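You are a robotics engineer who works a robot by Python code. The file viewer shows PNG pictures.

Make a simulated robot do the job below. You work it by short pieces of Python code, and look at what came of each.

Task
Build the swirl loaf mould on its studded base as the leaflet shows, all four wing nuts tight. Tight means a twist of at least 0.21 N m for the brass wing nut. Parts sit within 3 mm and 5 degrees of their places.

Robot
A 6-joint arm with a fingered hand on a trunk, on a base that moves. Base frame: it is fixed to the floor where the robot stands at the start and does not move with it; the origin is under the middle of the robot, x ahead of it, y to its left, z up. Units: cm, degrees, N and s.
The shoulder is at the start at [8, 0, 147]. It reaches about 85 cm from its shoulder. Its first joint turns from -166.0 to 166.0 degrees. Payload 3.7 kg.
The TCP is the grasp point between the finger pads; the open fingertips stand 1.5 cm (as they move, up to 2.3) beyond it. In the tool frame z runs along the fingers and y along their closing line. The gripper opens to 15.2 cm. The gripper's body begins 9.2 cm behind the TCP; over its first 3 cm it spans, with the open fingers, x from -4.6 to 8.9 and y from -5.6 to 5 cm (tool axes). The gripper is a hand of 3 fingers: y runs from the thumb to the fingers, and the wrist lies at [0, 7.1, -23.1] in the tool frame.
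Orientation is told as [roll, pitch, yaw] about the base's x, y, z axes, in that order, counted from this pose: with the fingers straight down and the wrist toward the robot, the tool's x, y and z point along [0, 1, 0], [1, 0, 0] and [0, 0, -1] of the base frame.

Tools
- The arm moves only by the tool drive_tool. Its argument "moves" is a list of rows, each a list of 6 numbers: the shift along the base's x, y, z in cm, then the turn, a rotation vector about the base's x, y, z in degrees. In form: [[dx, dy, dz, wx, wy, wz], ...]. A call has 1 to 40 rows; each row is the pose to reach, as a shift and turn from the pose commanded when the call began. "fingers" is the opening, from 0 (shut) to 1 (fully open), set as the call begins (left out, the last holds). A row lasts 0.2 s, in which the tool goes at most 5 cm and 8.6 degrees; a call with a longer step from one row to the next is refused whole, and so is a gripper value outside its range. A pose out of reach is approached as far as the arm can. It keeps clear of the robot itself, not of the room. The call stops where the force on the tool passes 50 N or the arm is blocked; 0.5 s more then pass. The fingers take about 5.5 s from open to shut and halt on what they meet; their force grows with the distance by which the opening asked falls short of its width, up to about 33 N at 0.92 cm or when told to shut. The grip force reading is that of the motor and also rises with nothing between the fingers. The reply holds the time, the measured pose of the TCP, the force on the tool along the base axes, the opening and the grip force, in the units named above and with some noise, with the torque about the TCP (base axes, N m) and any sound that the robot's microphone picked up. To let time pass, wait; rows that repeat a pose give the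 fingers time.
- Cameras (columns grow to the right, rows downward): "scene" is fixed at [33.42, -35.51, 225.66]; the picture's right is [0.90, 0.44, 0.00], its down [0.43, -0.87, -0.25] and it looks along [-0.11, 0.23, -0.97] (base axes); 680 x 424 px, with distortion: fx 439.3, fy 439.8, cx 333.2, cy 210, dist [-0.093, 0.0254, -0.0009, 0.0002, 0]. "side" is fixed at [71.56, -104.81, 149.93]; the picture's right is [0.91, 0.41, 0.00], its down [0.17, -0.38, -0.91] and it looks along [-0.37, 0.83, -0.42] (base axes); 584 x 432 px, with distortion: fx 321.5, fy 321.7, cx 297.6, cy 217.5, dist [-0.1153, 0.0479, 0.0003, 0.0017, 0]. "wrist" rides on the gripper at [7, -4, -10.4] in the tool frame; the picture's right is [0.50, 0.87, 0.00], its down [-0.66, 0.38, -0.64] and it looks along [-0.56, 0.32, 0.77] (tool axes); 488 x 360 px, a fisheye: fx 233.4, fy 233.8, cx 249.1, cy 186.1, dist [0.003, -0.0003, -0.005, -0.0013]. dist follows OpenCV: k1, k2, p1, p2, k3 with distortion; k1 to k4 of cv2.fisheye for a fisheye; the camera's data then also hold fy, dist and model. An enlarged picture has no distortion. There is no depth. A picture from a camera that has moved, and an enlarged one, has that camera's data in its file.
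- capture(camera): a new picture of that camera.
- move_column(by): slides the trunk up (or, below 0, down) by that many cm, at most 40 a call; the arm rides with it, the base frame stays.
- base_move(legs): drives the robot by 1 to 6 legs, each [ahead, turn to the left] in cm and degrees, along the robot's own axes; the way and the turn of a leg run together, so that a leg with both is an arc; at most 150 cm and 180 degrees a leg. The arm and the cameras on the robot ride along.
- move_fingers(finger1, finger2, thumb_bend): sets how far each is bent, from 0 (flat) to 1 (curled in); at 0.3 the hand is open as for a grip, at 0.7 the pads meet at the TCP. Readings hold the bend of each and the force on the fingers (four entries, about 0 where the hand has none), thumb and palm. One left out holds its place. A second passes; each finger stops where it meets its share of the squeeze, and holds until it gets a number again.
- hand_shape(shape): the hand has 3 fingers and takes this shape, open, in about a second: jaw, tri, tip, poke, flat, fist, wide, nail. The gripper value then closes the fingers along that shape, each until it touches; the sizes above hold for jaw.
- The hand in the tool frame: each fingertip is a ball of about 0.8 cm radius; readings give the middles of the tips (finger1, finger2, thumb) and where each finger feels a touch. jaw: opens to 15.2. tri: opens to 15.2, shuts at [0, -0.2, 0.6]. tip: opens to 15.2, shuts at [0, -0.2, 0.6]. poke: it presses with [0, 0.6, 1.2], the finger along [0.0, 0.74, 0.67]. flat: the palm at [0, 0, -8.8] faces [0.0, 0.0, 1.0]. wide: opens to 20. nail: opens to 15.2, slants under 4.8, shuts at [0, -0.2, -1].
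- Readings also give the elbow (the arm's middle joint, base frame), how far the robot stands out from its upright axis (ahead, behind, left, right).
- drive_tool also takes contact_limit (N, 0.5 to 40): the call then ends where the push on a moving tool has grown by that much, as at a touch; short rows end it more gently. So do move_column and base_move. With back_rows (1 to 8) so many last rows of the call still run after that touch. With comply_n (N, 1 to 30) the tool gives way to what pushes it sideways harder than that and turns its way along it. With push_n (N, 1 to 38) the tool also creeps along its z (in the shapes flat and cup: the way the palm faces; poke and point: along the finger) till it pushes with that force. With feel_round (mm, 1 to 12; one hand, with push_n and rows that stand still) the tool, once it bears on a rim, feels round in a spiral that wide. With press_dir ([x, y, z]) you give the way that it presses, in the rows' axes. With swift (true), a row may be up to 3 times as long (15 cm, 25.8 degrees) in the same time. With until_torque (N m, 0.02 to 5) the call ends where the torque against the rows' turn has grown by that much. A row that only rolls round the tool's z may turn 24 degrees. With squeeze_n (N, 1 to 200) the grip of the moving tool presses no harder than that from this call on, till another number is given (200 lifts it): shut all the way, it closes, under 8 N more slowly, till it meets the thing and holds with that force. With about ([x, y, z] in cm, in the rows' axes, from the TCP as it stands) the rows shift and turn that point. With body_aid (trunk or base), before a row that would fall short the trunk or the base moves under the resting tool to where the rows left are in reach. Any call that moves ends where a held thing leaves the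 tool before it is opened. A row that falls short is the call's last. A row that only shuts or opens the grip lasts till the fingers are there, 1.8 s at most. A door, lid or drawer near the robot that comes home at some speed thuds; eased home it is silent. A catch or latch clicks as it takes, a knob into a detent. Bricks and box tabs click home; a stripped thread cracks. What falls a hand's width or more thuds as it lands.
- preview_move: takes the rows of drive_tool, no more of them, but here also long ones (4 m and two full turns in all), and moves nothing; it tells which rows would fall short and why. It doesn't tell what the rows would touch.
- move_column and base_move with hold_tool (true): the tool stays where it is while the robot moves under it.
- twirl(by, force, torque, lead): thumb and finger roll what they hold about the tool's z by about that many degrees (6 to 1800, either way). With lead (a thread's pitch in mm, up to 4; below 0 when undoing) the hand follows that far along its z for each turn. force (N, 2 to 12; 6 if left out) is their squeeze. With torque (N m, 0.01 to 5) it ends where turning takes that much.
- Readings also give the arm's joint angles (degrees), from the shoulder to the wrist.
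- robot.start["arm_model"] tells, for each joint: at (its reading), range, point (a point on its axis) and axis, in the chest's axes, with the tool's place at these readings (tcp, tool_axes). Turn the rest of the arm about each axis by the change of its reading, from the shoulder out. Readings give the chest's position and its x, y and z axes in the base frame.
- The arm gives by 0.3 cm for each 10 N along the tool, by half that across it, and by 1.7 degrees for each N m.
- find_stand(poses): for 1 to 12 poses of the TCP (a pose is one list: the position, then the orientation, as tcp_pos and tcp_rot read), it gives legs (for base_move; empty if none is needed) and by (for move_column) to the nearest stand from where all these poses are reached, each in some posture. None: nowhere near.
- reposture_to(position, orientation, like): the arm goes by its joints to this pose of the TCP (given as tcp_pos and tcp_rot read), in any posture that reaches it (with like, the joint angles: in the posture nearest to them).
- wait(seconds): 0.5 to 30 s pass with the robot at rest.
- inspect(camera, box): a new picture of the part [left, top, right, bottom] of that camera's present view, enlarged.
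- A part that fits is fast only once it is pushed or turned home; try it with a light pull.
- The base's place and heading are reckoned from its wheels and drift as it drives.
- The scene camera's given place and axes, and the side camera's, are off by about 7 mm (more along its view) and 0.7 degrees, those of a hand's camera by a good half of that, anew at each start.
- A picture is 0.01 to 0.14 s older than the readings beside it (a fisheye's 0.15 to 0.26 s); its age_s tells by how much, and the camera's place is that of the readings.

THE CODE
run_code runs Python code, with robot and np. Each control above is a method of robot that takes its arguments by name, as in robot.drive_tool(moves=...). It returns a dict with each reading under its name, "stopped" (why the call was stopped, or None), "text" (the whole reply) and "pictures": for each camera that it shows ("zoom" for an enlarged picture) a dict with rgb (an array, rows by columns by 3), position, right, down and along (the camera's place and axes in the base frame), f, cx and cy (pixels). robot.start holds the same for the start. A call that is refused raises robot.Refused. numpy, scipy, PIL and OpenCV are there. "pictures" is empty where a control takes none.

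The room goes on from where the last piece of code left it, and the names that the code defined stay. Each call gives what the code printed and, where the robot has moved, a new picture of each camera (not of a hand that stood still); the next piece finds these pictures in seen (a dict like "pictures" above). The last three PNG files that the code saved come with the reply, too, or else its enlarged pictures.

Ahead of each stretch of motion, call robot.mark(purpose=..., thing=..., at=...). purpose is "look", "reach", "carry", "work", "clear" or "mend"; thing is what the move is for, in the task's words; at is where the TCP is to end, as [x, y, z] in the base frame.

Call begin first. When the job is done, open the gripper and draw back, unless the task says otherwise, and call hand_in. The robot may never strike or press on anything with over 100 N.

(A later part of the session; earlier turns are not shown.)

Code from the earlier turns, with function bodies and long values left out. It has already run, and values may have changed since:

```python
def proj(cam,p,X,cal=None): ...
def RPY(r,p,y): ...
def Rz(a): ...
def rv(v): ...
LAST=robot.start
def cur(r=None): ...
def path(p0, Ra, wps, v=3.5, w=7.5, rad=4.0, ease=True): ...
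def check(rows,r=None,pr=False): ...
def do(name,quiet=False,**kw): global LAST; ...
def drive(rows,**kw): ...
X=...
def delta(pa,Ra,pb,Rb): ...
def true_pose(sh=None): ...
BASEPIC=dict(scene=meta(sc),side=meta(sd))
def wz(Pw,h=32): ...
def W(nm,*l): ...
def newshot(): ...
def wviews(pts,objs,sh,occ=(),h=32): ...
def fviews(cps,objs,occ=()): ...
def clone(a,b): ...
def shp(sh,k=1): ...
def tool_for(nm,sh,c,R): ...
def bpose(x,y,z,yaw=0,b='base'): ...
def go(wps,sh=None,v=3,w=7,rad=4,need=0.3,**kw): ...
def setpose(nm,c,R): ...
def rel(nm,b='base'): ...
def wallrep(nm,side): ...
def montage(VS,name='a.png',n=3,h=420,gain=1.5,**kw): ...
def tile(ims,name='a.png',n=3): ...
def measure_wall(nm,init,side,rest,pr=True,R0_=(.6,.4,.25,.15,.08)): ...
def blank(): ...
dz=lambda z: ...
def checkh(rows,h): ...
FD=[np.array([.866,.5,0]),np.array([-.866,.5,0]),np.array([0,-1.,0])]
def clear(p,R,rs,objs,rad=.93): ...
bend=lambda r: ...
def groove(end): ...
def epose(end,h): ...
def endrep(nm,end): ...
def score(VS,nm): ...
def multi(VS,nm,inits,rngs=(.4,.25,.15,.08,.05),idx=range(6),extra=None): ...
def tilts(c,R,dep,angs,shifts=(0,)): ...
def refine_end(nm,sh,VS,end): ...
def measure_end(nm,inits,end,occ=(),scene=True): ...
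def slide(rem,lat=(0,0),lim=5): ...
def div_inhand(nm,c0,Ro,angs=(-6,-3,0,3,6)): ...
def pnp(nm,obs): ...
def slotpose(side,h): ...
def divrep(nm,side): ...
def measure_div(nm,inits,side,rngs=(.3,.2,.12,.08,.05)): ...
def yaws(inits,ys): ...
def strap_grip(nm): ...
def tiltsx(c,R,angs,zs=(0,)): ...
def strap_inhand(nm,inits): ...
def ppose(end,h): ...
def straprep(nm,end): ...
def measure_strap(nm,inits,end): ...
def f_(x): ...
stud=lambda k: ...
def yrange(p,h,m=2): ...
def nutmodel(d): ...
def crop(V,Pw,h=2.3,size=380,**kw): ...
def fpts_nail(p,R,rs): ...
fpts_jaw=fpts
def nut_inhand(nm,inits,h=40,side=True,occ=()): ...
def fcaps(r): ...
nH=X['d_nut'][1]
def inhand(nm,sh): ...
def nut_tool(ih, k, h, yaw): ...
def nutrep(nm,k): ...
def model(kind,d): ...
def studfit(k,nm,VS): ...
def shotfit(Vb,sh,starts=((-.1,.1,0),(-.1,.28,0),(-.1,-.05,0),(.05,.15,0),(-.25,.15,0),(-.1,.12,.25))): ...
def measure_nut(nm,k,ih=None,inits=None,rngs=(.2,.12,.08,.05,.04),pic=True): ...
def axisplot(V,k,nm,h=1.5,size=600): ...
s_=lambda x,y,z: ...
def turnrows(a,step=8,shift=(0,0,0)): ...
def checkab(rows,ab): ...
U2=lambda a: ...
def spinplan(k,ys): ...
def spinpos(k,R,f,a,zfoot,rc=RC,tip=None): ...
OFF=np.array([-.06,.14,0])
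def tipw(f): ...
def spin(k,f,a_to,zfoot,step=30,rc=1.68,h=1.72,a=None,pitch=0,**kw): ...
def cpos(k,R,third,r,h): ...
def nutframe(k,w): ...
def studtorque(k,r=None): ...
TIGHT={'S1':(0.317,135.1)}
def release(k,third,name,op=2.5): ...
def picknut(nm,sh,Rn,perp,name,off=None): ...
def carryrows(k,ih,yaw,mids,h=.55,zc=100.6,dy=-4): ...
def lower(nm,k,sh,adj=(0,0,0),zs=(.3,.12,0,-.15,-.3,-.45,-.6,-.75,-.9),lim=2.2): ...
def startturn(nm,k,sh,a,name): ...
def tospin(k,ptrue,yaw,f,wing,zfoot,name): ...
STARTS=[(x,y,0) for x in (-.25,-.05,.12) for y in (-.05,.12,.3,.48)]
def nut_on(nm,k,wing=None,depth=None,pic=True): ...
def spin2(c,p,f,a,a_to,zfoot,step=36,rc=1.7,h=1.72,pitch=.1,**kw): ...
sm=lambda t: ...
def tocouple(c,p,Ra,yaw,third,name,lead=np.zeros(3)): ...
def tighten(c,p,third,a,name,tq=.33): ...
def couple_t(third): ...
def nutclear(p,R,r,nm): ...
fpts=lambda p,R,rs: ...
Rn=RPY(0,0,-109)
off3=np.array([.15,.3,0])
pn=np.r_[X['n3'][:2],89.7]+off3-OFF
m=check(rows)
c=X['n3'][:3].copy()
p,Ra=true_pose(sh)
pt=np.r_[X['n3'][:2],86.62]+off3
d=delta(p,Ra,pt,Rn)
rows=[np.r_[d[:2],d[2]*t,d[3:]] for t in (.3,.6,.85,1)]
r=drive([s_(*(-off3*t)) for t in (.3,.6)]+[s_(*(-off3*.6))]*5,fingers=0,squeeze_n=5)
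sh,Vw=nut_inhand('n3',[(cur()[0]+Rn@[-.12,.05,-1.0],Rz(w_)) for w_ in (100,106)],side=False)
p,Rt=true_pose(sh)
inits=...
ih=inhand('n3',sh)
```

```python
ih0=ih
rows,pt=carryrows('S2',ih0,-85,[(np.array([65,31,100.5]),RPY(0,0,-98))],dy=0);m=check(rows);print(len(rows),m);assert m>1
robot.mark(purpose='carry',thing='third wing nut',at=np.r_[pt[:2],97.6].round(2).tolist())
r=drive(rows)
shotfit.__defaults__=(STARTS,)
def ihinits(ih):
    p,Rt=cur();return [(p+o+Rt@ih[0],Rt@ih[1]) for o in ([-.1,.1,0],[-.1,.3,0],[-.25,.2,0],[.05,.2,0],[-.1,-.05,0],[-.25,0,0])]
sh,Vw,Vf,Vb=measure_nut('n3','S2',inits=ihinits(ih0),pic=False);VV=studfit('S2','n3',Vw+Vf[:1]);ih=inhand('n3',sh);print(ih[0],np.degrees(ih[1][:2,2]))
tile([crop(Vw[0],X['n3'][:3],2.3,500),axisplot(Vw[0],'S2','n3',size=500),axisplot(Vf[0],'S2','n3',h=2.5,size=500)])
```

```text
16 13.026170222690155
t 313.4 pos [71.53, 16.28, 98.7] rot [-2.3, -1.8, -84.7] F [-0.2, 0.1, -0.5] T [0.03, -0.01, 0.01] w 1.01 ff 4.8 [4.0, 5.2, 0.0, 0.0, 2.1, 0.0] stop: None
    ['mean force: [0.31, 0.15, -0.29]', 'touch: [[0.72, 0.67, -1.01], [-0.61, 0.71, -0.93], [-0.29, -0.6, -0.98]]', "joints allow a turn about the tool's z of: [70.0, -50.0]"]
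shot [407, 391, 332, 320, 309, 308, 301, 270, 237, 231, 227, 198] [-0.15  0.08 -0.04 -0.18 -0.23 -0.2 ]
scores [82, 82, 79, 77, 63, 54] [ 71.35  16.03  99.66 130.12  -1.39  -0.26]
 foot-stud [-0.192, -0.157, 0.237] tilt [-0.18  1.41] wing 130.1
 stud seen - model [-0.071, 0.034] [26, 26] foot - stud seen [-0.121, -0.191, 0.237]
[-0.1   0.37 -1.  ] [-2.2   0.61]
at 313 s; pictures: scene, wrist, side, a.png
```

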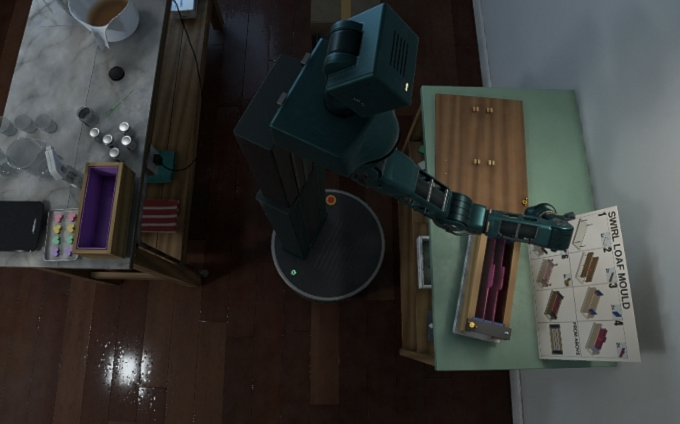

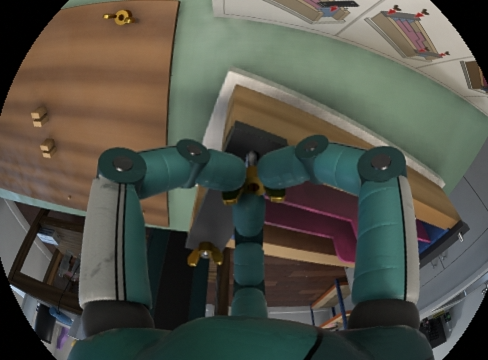

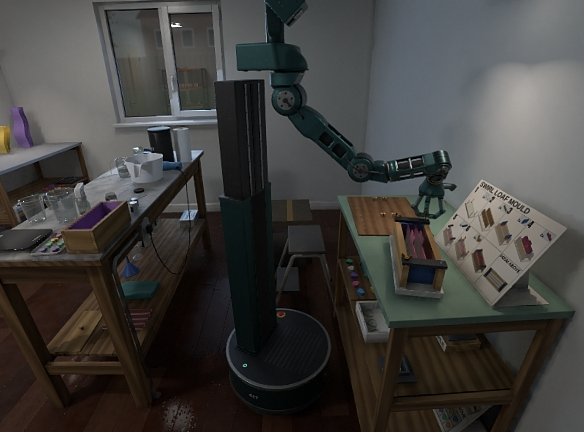

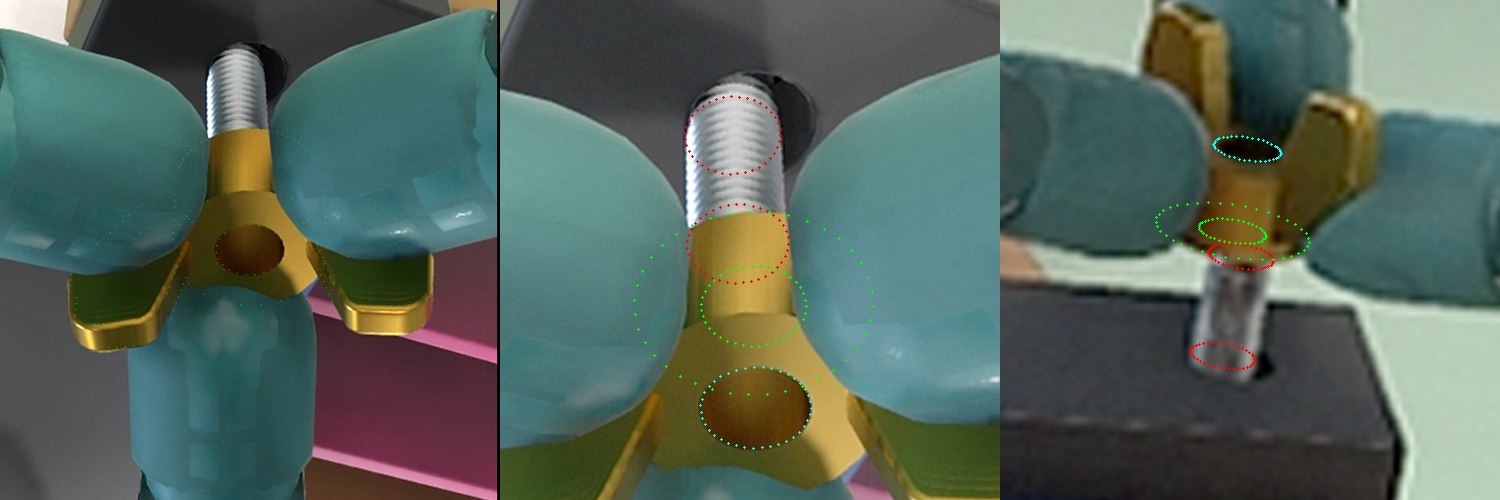

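```python
r=lower('n3','S2',sh,(.01,0,0),zs=(.27,.2,.05,-.1,-.25,-.4,-.55,-.7,-.85))
sh,Vw,Vf,Vb=measure_nut('n3','S2',inits=ihinits(ih),pic=False);ih2=inhand('n3',sh);print(ih2[0],np.degrees(ih2[1][:2,2]))
tile([crop(Vw[0],X['n3'][:3],2.3,500),axisplot(Vw[0],'S2','n3',size=500),axisplot(Vf[0],'S2','n3',h=2.5,size=500)])
print(spinplan('S2',range(-150,-45,5)))
```

```text
[ 0.13  0.19  0.04  1.41  0.18 -0.  ] 15.23687039487622
t 315.7 pos [71.71, 16.43, 97.58] rot [-2.3, -0.7, -84.7] F [-0.5, 0.5, -1.4] T [0.02, 0.0, -0.01] w 0.97 ff 3.3 [3.6, 4.9, 0.0, 0.0, 1.9, 0.1] stop: None
    ['touch: [[0.63, 0.71, -0.98], [-0.67, 0.59, -1.02], [-0.17, -0.5, -0.96]]', "joints allow a turn about the tool's z of: [70.0, -40.0]"]
foot est [ 0.06 -0.04 -0.89]
shot [448, 434, 431, 404, 333, 324, 299, 273, 259, 258, 241, 221] [-0.16  0.   -0.13 -0.06  0.33 -0.04]
scores [72, 70, 64, 45, 38, 31] [ 71.51  16.17  98.62 130.67  -0.11   0.08]
 foot-stud [-0.052, 0.014, -0.806] tilt [0.23 0.19] wing 130.8
[-0.1   0.3  -1.16] [-2.35  0.65]
[(-150, 1, 7.0, 2.9), (-145, 0, 2.8, 2.9), (-145, 1, 12.0, 2.9), (-140, 0, 7.7, 2.9), (-140, 1, 17.0, 2.9), (-135, 0, 12.6, 2.9), (-135, 1, 21.9, 2.9), (-130, 0, 17.4, 2.9), (-130, 1, 26.8, 2.9), (-125, 0, 22.1, 2.9), (-125, 1, 31.6, 2.9), (-120, 0, 26.7, 2.4), (-120, 1, 31.8, 2.9), (-115, 0, 24.5, 1.6), (-115, 1, 30.3, 2.9), (-110, 0, 22.1, 0.8), (-110, 1, 28.6, 2.9), (-105, 1, 26.9, 2.9), (-105, 2, 15.1, 0.8), (-100, 1, 23.9, 2.9), (-100, 2, 13.2, 1.6), (-95, 1, 20.4, 2.9), (-95, 2, 11.3, 1.7), (-90, 1, 16.6, 2.9), (-90, 2, 9.4, 1.7), (-85, 1, 12.4, 2.9), (-85, 2, 7.6, 1.7), (-80, 1, 7.3, 2.9), (-80, 2, 5.8, 1.7), (-75, 2, 4.2, 1.7), (-70, 2, 2.7, 1.6)]
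at 316 s; pictures: scene, wrist, side, a.png
```

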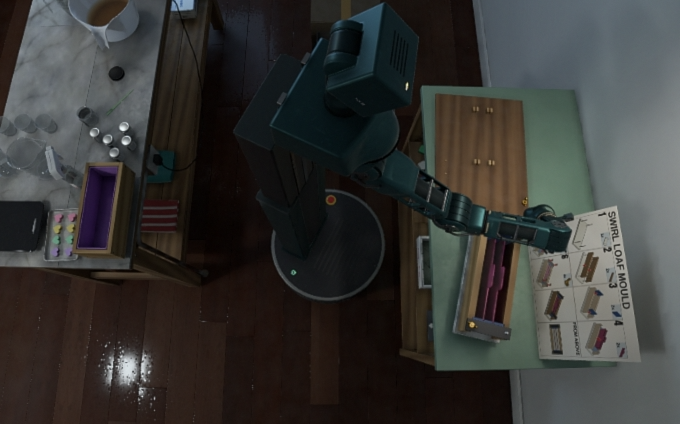

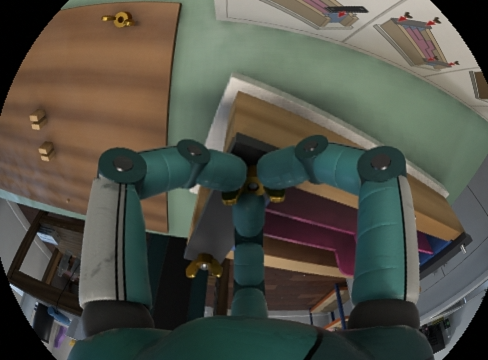

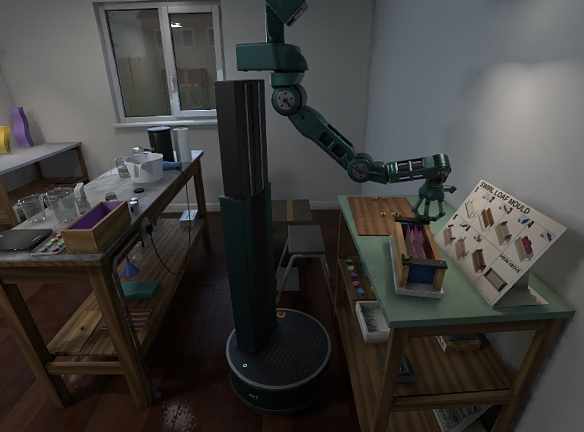

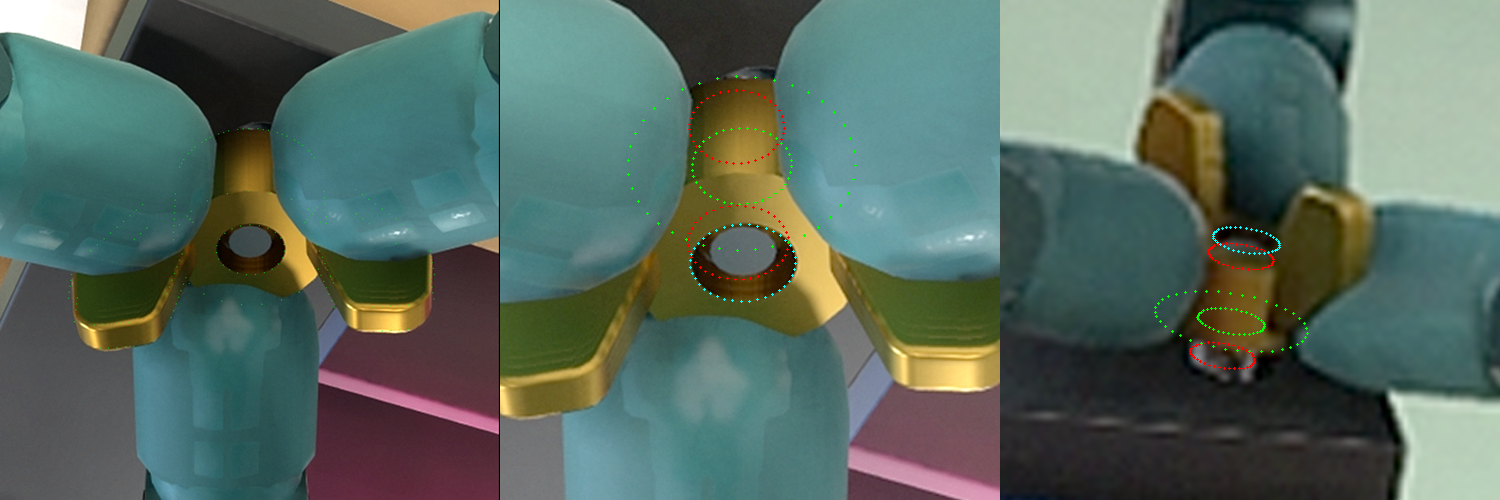

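```python
c2=X['n3'][:3].copy()
r=startturn('n3','S2',sh,-62,'third wing nut');assert r['stopped'] is None
ptrue=c2-[0,0,.04]-cur()[1]@[-.1,.32,-1.15];print(ptrue-cur()[0])
a0,pt=tospin('S2',ptrue+np.r_[(stud('S2')-c2)[:2],0],-95,2,70,stud('S2')[2]-.85,'third wing nut')
sh,Vw,Vf=nut_on('n3','S2',wing=[60,70,80],depth=(.75,.9))
print('true-plan',true_pose(sh)[0]-pt,LAST['fingertips'])
```

```text
[-0.02 -0.29  0.77] 8.564729487221939
t 317.8 pos [71.91, 16.25, 97.57] rot [-2.3, -0.5, -146.8] F [0.1, 0.3, 2.5] T [-0.04, 0.03, 0.02] w 1.08 ff 5.7 [5.2, 5.6, 0.0, 0.1, 1.8, 0.1] stop: None
    ['touch: [[0.68, 0.77, -1.01], [-0.76, 0.61, -0.91], [0.06, -0.47, -1.14]]', "joints allow a turn about the tool's z of: [0.0, -100.0]"]
[-0.12  0.06 -0.15]
a0 160 margin 8.148041048344425 16
t 323.2 pos [69.64, 11.99, 99.99] rot [0.0, 0.3, -94.8] F [0.1, 0.9, 0.4] T [-0.01, 0.01, 0.02] w 7.44 ff 0.1 [0.0, 0.1, 0.0, 0.0, 0.0, 0.0] stop: None
    ["joints allow a turn about the tool's z of: [60.0, -20.0]"]
shot [448, 381, 349, 329, 293, 270, 255, 248, 218, 213, 207, 161] [-0.13  0.23 -0.27  0.3   0.08  0.11]
scores [108, 104, 89, 85, 73, 51] [71.46 16.15 98.65 70.9   0.    0.  ]
 foot-stud [-0.097, -0.024, -0.771] tilt [0. 0.] wing 70.9
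true-plan [-0.02  0.1  -0.27] [[3.9, 2.24, 0.58], [-4.0, 2.32, 0.64], [0.02, -4.62, 0.7]]
at 323 s; pictures: scene, wrist, side, a.png
```

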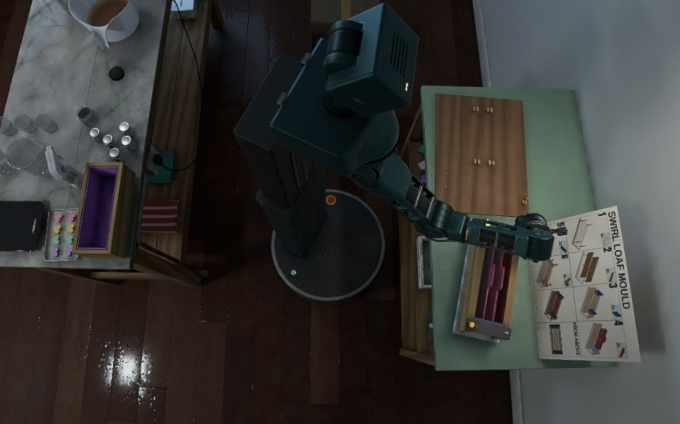

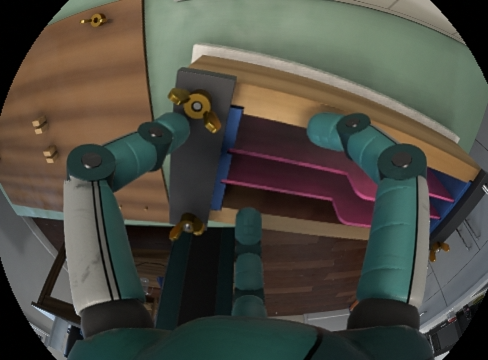

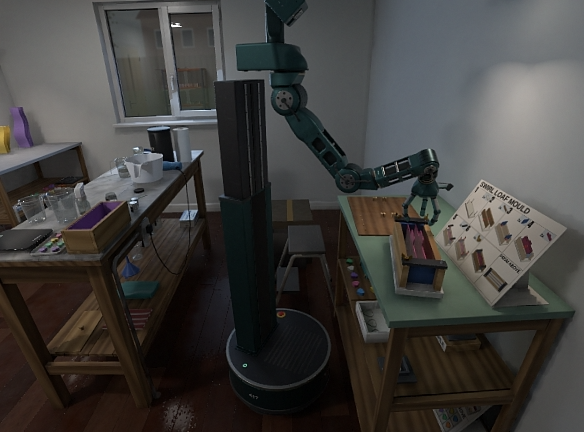

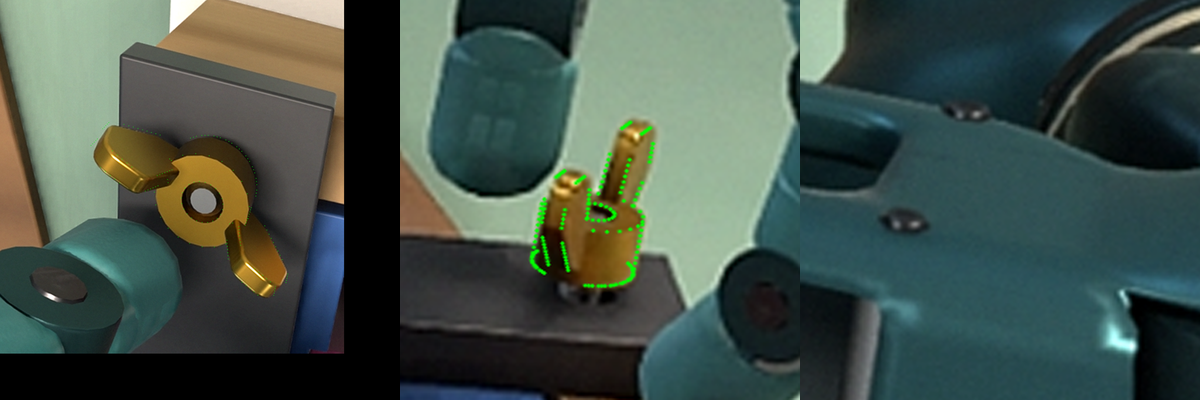

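```python
pv,RSP=true_pose(sh);p=pt+[-.03,.06,-.1];c2=np.array([71.48,16.16,98.6]);zf=stud('S2')[2]-.83
robot.mark(purpose='work',thing='third wing nut',at=(p-[0,0,.35]).round(2).tolist())
r,p=spin2(c2,p,2,a0,-1080,zf)
sh,Vw,Vf=nut_on('n3','S2',depth=(1.0,1.15));print(true_pose(sh)[0]-p)
if r['stopped'] is None and 1<r['finger forces'][4]<5:
    r,p=spin2(c2,p,2,a0-1080,-900,zf-.28,step=30,contact_limit=8)
    sh,Vw,Vf=nut_on('n3','S2',depth=(1.22,));print(true_pose(sh)[0]-p)
```

```text
t 329.7 pos [69.51, 11.68, 99.81] rot [-0.2, 0.2, -94.9] F [-0.9, -2.0, 1.0] T [0.04, -0.05, 0.04] w 7.31 ff 0.1 [0.0, 0.0, 0.1, 0.1, 2.4, 0.0] stop: None
    ['touch: [-, -, [0.53, -5.21, 0.71]]', "joints allow a turn about the tool's z of: [60.0, -20.0]"]
 tip angle 168 radius 1.64 z over strap 1.77 off [-0.    0.45 -0.14]
shot [360, 348, 341, 331, 300, 261, 260, 250, 225, 195, 156, 128] [-0.01  0.56 -0.   -0.19 -0.12  0.64]
scores [69, 56, 50, 50, 49, 48, 45, 45, 44, 42, 40, 40, 40, 39, 36, 35, 33, 31] [ 71.5   16.23  98.31 126.06   0.     0.  ]
 foot-stud [-0.051, 0.062, -1.107] tilt [0. 0.] wing 126.1
[-0.    0.11  0.14]
t 336.1 pos [71.49, 13.24, 99.7] rot [-0.6, 0.2, -94.6] F [-1.8, 1.2, -0.4] T [-0.02, 0.0, 0.06] w 7.72 ff 0.1 [0.0, 0.0, 0.1, 0.0, 1.2, 0.0] stop: stopped in row 16: the force on the tool changed by as much as was asked; the commanded pose now lies on the row's line, as far along as the tool got
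    ['touch: [-, -, [0.56, -4.38, 0.59]]', "joints allow a turn about the tool's z of: [60.0, -30.0]", "stopped in row 16: the force on the tool changed by as much as was asked; the commanded pose now lies on the row's line, as far along as the tool got"]
 tip angle 81 radius 2.27 z over strap 1.73 off [-0.    0.45 -0.14]
shot [410, 404, 334, 331, 303, 293, 283, 274, 233, 232, 231, 204] [-0.11  0.12 -0.05  0.06  0.16  0.31]
scores [90, 76, 74, 74, 71, 66, 64, 64, 60] [71.57 16.21 98.27 59.7   0.    0.  ]
 foot-stud [0.019, 0.045, -1.151] tilt [0. 0.] wing 59.7
[-0.11 -0.33  0.09]
at 336 s; pictures: scene, wrist, side, a.png
```

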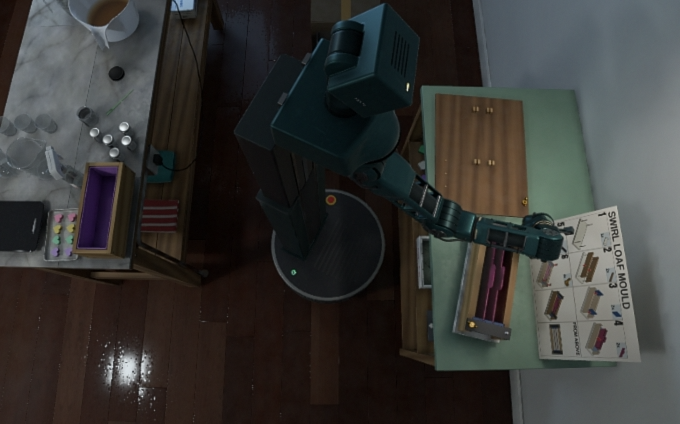

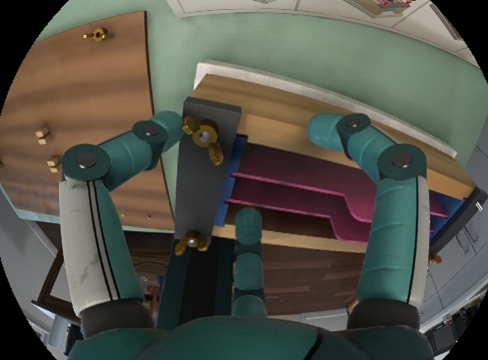

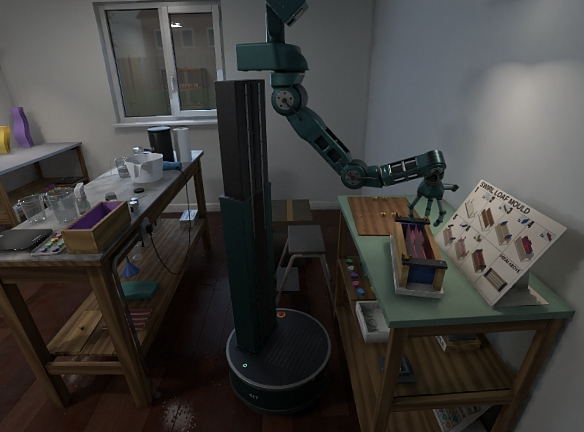

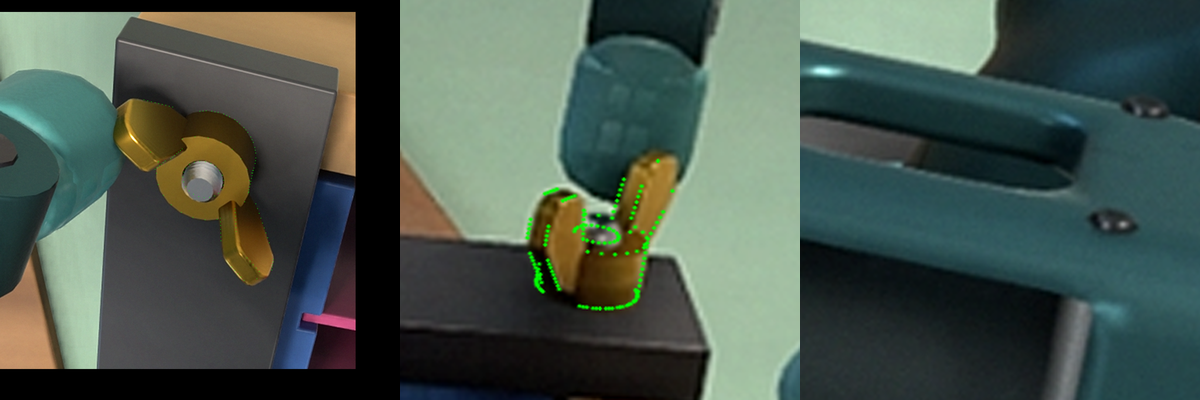

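```python
p=true_pose(sh)[0];c2=X['n3'][:3].copy()
for z in (97.6,99,100): print(z,yrange(np.r_[c2[:2]+[1.18,0.1],z],141))
r,p=tocouple(c2,p,RSP,-52,0,'third wing nut',lead=U2(130)*.5)
sh,Vw,Vf=nut_on('n3','S2',wing=[53,60,67],depth=(1.2,));pv,Rv=true_pose(sh);print(pv-p,X['n3'][:3]-c2)
print([(Rz(-X['n3'][3])@(pv+Rv@t-W('n3',0,0,-nH))).round(2).tolist() for t in np.array(LAST['fingertips'])])
```

```text
97.6 (-152, -44)
99 (-152, -38)
100 (-152, -50)
margin 3.8818863672701696
t 339.1 pos [72.83, 16.19, 97.64] rot [0.3, -0.4, -52.4] F [0.6, -0.3, 0.5] T [-0.02, 0.03, 0.0] w 3.08 ff 0.0 [0.0, 0.1, 0.1, 0.0, 0.0, 0.0] stop: None
    ["joints allow a turn about the tool's z of: [100.0, -10.0]"]
shot [329, 307, 305, 288, 284, 263, 259, 256, 235, 222, 202, 142] [-0.29  0.09 -0.05  0.05  0.07  0.03]
scores [42, 24, 20] [71.45 16.2  98.24 59.6   0.    0.  ]
 foot-stud [-0.101, 0.032, -1.175] tilt [0. 0.] wing 59.6
[-0.2  -0.1  -0.05] [-0.12 -0.01 -0.02]
[[2.09, -2.81, 1.18], [-1.68, -1.24, 1.26], [1.5, 1.38, 1.27]]
at 339 s; pictures: scene, wrist, side, a.png
```

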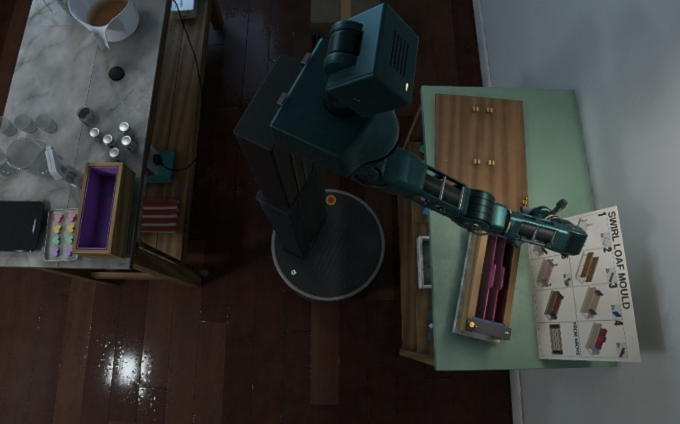

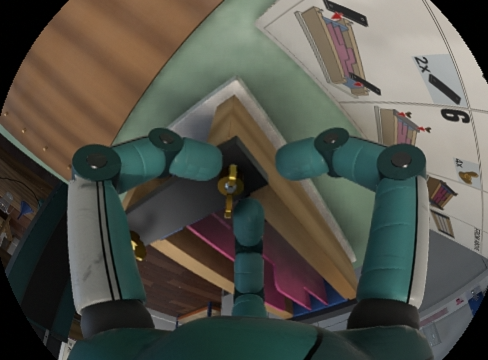

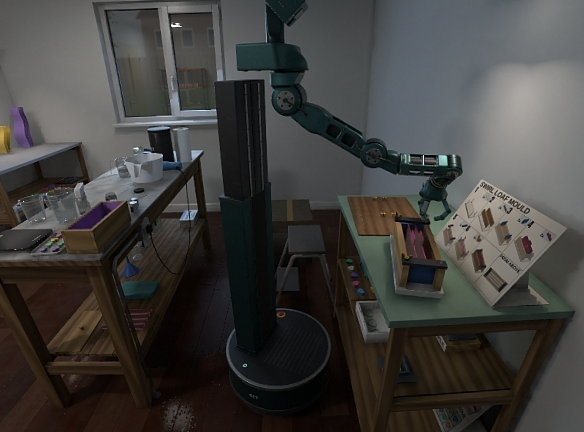

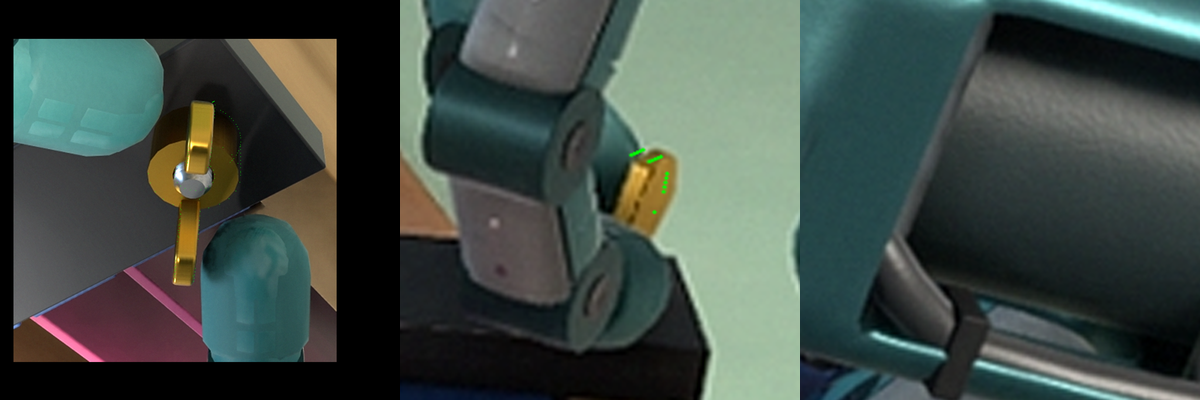

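```python
r=tighten(X['n3'][:3].copy(),pv,0,-60,'third wing nut',tq=.34)
sh,Vw,Vf=nut_on('n3','S2',wing=[10,20,30],depth=(1.22,))
```

```text
[-0.19  0.04  0.  ] 7.1096758490020875
t 346.8 pos [72.36, 15.3, 97.79] rot [0.2, -0.1, -106.8] F [-1.2, -1.6, 1.0] T [0.05, -0.03, 0.23] w 2.09 ff 4.1 [0.0, 8.2, 0.0, 0.0, 7.0, 0.0] stop: stopped in row 25: the torque grew by the amount asked; the commanded pose is now the measured one
    ['touch: [-, [-1.94, 0.38, -1.15], [0.29, -1.36, -0.94]]', "joints allow a turn about the tool's z of: [40.0, -70.0]", 'stopped in row 25: the torque grew by the amount asked; the commanded pose is now the measured one']
torque about the stud 0.212
shot [359, 329, 316, 315, 301, 233, 214, 213, 190, 180, 169, 159] [-0.19  0.1  -0.32 -0.02  0.51  0.02]
scores [66, 66, 52] [71.58 16.17 98.22 17.45  0.    0.  ]
 foot-stud [0.03, 0.002, -1.194] tilt [0. 0.] wing 17.4
at 347 s; pictures: scene, wrist, side, a.png
```

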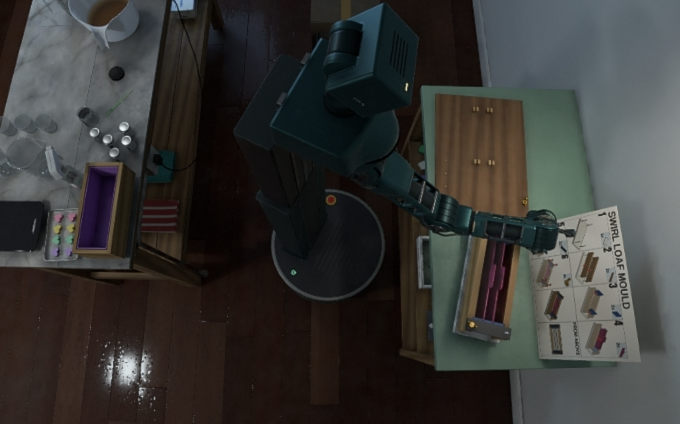

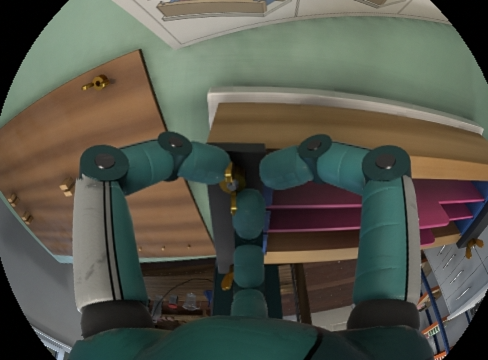

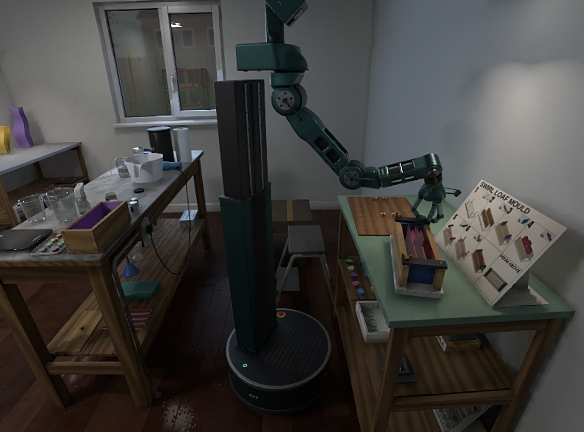

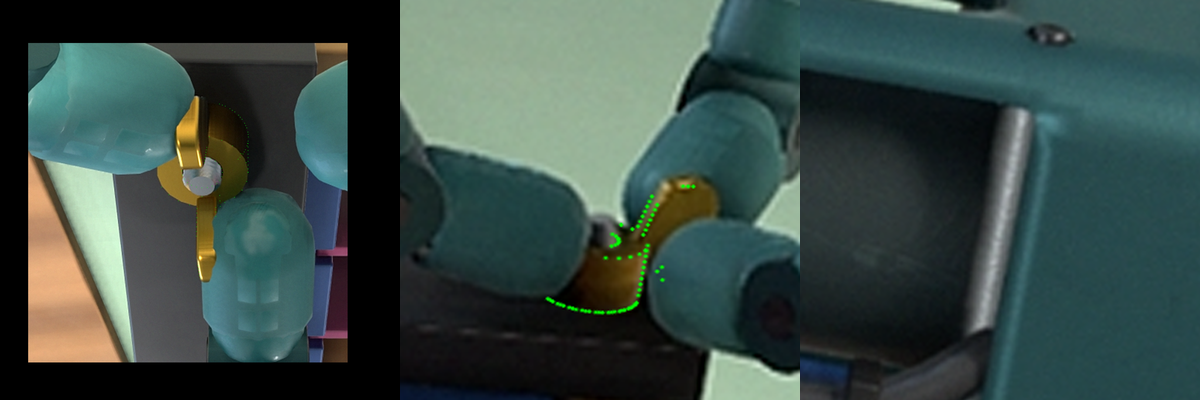

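```python
p,Ra=cur();ab=-Ra@FD[0]*.9
r=drive([np.r_[0,0,0,0,0,-3.],np.r_[0,0,0,0,0,-6.]],about=ab.round(3).tolist(),until_torque=.22);print(couple_t(0))
sh,Vw,Vf=nut_on('n3','S2',wing=[8,14,20],depth=(1.22,))
```

```text
t 347.5 pos [72.23, 15.25, 97.82] rot [0.1, 0.2, -112.6] F [-2.3, -2.1, 1.0] T [0.05, -0.1, 0.39] w 2.13 ff 2.2 [0.1, 11.3, 0.0, 0.1, 10.1, 0.0] stop: None
    ['touch: [-, [-2.04, 0.48, -1.18], [0.32, -1.57, -0.99]]', "joints allow a turn about the tool's z of: [40.0, -80.0]"]
0.362
shot [355, 345, 344, 333, 265, 250, 249, 240, 197, 193, 148, 122] [-0.03  0.05 -0.22  0.07  0.45  0.37]
scores [59, 59, 54] [71.58 16.12 98.22 14.74  0.    0.  ]
 foot-stud [0.026, -0.054, -1.2] tilt [0. 0.] wing 14.7
at 348 s; pictures: scene, wrist, side, a.png
```

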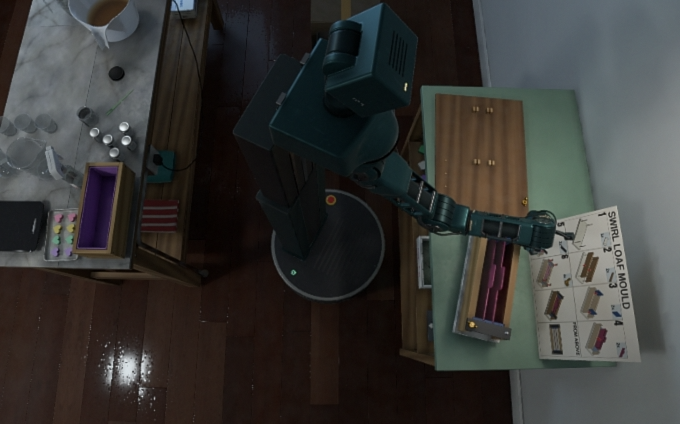

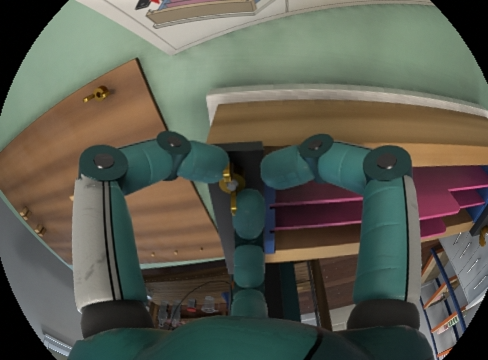

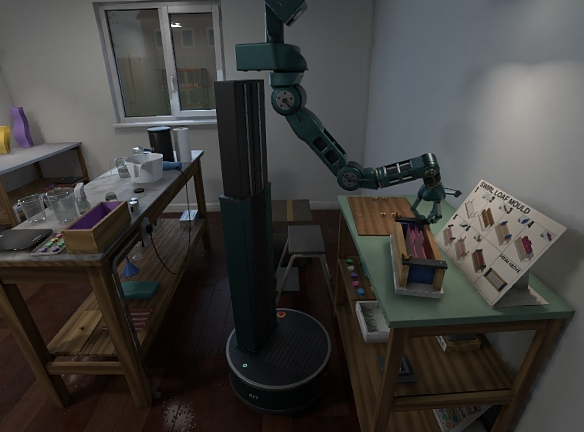

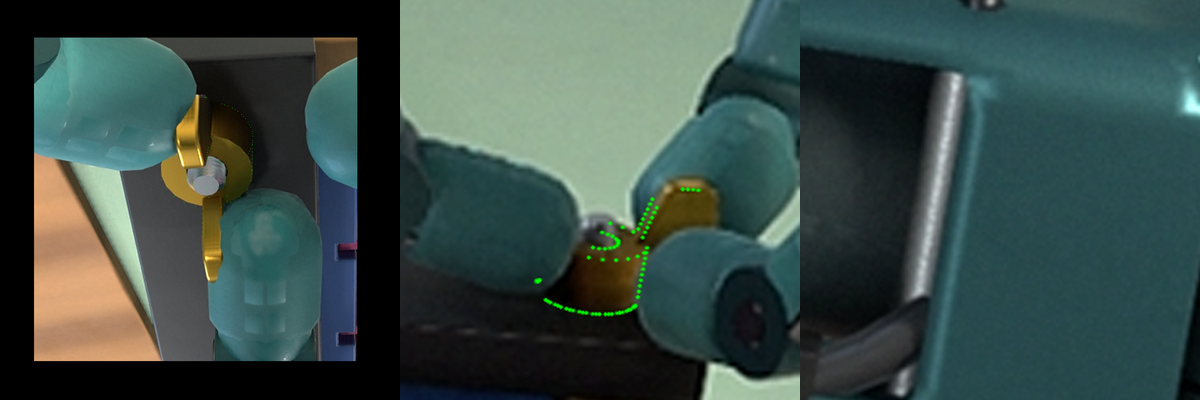

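```python
TIGHT['S2']=(0.35,14.7)
from scipy.optimize import least_squares as lsq
LF_=[]
for a,b in (((1053,453),(872,481)),((1234,411),(963,358)),((1281,723),(1134,456)),((1080,717),(985,611))):
    s=lsq(lambda P_:np.r_[np.array(proj('scene',BASEPIC['scene'],P_))-np.array(a)/2,np.array(proj('side',BASEPIC['side'],P_))-np.array(b)/2],[85,0,90.]);LF_.append(s.x);print(s.x.round(1),s.fun.round(1))
LP=np.array([(LF_[0]*(1-u)+LF_[1]*u)*(1-v)+(LF_[3]*(1-u)+LF_[2]*u)*v for u in np.linspace(0,1,40) for v in np.linspace(0,1,60)])
def leafclear(p,R,r_):
    pts=np.vstack(fpts(p,R,[r_]*3));d=lambda q:np.linalg.norm(LP-q,axis=1).min()
    return round(min(d(q) for q in pts[::3])-1.2,1),round(d(p+R@[7,-4,-10.4])-3,1),round(d(p+R@[0,7.1,-23.1])-6,1)
for y in (-100,-120,-140,-160,-180): print(y,leafclear(np.r_[stud('S4')[:2]+[1.2,0],97.5],RPY(0,0,y),2.5))
print('n4',leafclear(np.r_[X['n4'][:2],86.6],RPY(0,0,-110.3),2.5))
for h in (137,136,135,134): print(h,yrange(np.r_[X['n4'][:2],86.6],h),yrange(np.r_[X['n4'][:2],89.7],h),[yrange(np.r_[stud('S4')[:2],z],h) for z in (97.6,99,100.6)])
```

```text
[76.8 23.8 85.5] [ 0.7  0.1 -0.9  0.2]
[ 89.6  29.8 112.4] [-0.4 -0.1  0.6 -0.2]
[108.   -7.8 112.3] [-0.1 -0.1  0.1 -0.1]
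[ 94.8 -14.5  86.8] [ 0.3  0.1 -0.3  0.1]
-100 (np.float64(14.7), np.float64(12.5), np.float64(26.3))
-120 (np.float64(13.7), np.float64(13.1), np.float64(27.8))
-140 (np.float64(12.8), np.float64(14.5), np.float64(28.7))
-160 (np.float64(12.6), np.float64(16.5), np.float64(28.9))
-180 (np.float64(13.1), np.float64(18.8), np.float64(28.3))
n4 (np.float64(1.4), np.float64(2.8), np.float64(10.9))
137 (-142, -106) (-140, -92) [(-184, -104), (-184, -100), (-184, -98)]
136 (-142, -100) (-140, -88) [(-184, -102), (-184, -98), (-182, -96)]
135 (-140, -96) (-140, -84) [(-184, -98), (-182, -96), (-182, -94)]
134 (-140, -92) (-140, -82) [(-184, -98), (-182, -94), (-182, -92)]
at 348 s; pictures: none, as the robot has not moved
```

```python
r=release('S2',0,'third wing nut');assert r['stopped'] is None
Rn=RPY(0,0,-110.3);pn=np.r_[X['n4'][:2],95.6]-Rn@FD[1]*.1-OFF
p,Ra=cur()
rows=path(p,Ra,[(np.array([72.2,22,101.0]),Rz(-6)@Ra),(np.r_[pn[:2]-[0,1],99],Rn),(pn,Rn)],v=3.5,w=7,rad=4);m=check(rows);print(len(rows),m,np.min([leafclear(p+x[:3],rv(x[3:])@Ra,2.5) for x in rows],0));assert m>1
robot.mark(purpose='reach',thing='fourth wing nut',at=np.r_[pn[:2],86.65].round(2).tolist())
r=drive(rows);assert r['stopped'] is None
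r=do('move_column',by=-6)
sh=newshot();c=X['n4'][:3].copy();Vw=wviews([c],['n4'],sh,h=45);shotfit(Vw,sh,STARTS);tile([crop(V,c,3,500) for V in Vw])
```

```text
15.465412650577719
t 348.8 pos [72.85, 15.48, 100.7] rot [0.0, -0.5, -91.4] F [-1.2, -0.6, 0.1] T [-0.01, 0.03, -0.03] w 3.2 ff 0.1 [0.0, 0.1, 0.0, 0.0, 0.0, 0.0] stop: None
    ["joints allow a turn about the tool's z of: [60.0, -40.0]"]
7 17.727084203016787 [ 5.1  3.6 15. ]
t 350.7 pos [72.51, 30.36, 95.46] rot [0.5, 0.1, -110.3] F [-0.5, 0.7, -0.5] T [0.02, 0.02, 0.0] w 3.2 ff 0.0 [0.0, 0.1, 0.0, 0.1, 0.0, 0.0] stop: None
    ["joints allow a turn about the tool's z of: [30.0, -30.0]"]
t 352.0 pos [72.4, 30.32, 89.46] rot [0.5, 0.2, -110.3] F [-0.6, -0.1, 0.1] T [-0.01, 0.04, 0.0] w 3.2 ff 0.1 [0.1, 0.1, 0.1, 0.0, 0.0, 0.0] stop: None
shot [78, 78, 78, 78, 25, 24, 18, 16, 16, 15, 14, 11] [-0.    0.05 -0.04  0.03 -0.02 -0.02]
at 352 s; pictures: scene, wrist, side, a.png
```

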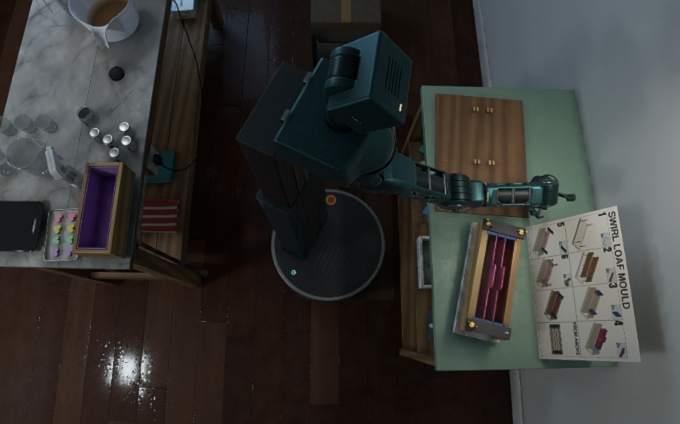

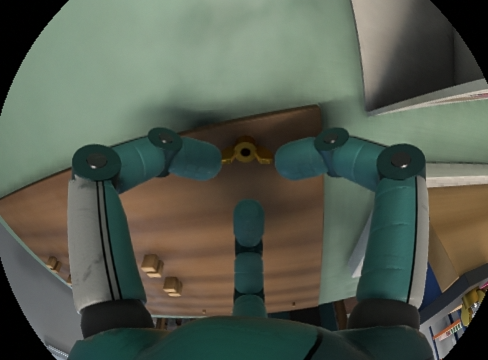

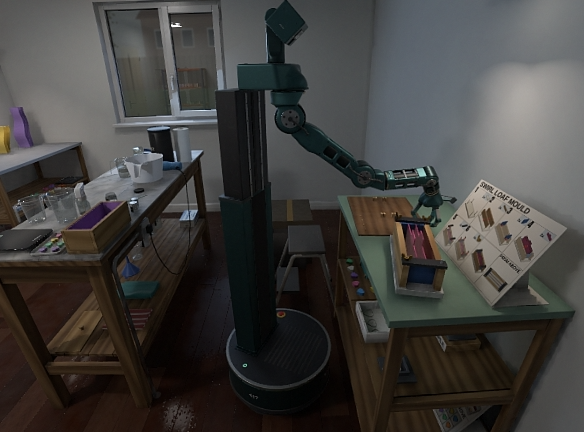

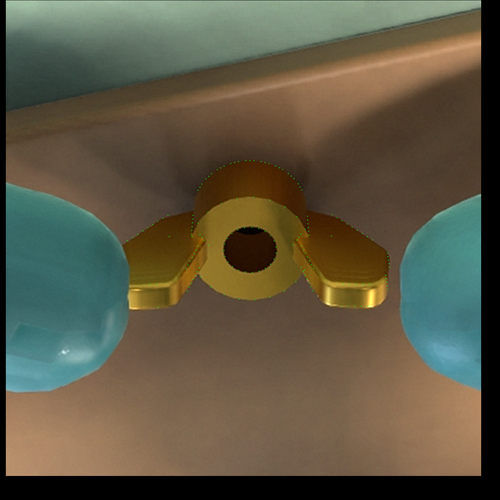

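```python
r=picknut('n4',sh,Rn,1,'fourth wing nut')
p,Rt=cur();w0=X['n4'][3]
inits=[(p+Rt@[x,y,-1.02],rv(np.cross([0,0,1.],Rt@FD[1])*t)@Rz(w0)) for x,y in ((-.12,.05),(0,.2),(-.1,.3),(-.25,0),(0,-.1)) for t in (0,5)]
sh,Vw=nut_inhand('n4',inits,side=False);ih=inhand('n4',sh);print(ih[0],np.degrees(ih[1][:2,2]),r['fingertips']);tile([crop(Vw[0],X['n4'][:3],2.3,600)])
ih0=ih
rows,pt=carryrows('S4',ih0,-112,[(np.array([71.5,30,100.2]),RPY(0,0,-110)),(np.array([73,19,101]),RPY(0,0,-112))],dy=0,zc=100.8);p,Ra=cur()
print(len(rows),check(rows),np.min([leafclear(p+x[:3],rv(x[3:])@Ra,1.5) for x in rows],0));print((p+rows[:,:3]).round(1).tolist())
```

```text
t 353.5 pos [72.6, 30.64, 86.73] rot [-0.2, 0.1, -110.4] F [-0.8, -0.3, 0.5] T [-0.03, 0.01, -0.01] w 3.18 ff 0.1 [0.5, 0.2, 0.0, 0.0, 0.1, 0.1] stop: None
    ['touch: [[2.09, 1.19, -0.23], -, -]', "joints allow a turn about the tool's z of: [30.0, -10.0]"]
t 354.9 pos [72.62, 30.63, 86.55] rot [-0.2, 0.1, -110.4] F [-0.7, -0.6, 1.0] T [-0.01, 0.01, 0.0] w 1.37 ff 5.0 [2.8, 6.1, 0.0, 0.1, 2.1, 0.0] stop: None
    ['mean force: [-0.39, -0.1, 1.4]', 'touch: [[0.68, 0.89, -1.08], [-0.93, 0.48, -0.91], [-0.62, -1.08, -1.14]]', "joints allow a turn about the tool's z of: [30.0, -10.0]"]
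scores [47, 46, 46, 45, 45, 45, 45, 43, 30, 20] [72.47 30.62 87.62 96.55  2.39 -0.77]
[-0.14  0.06 -1.07] [-0.09  2.41] [[1.2, 0.73, -1.12], [-1.28, 0.69, -1.0], [0.04, -1.46, -1.08]]
23 11.003232439590306 [ 1.9  2.7 10.9]
[[72.6, 30.6, 86.8], [72.6, 30.6, 87.4], [72.6, 30.6, 88.1], [72.5, 30.5, 89.5], [72.3, 30.4, 92.3], [72.0, 30.1, 95.8], [71.7, 29.8, 99.2], [72.0, 26.7, 100.4], [72.5, 23.3, 100.7], [72.9, 19.9, 100.9], [73.5, 16.4, 101.0], [74.0, 13.0, 101.0], [74.6, 9.5, 100.9], [75.1, 6.1, 100.9], [75.7, 2.7, 100.9], [76.2, -0.8, 100.9], [76.8, -4.2, 100.9], [77.3, -7.6, 100.8], [77.9, -11.1, 100.8], [78.3, -13.7, 100.3], [78.3, -13.8, 98.9], [78.3, -13.8, 98.9], [78.3, -13.8, 98.9]]
at 355 s; pictures: scene, wrist, side, a.png
```

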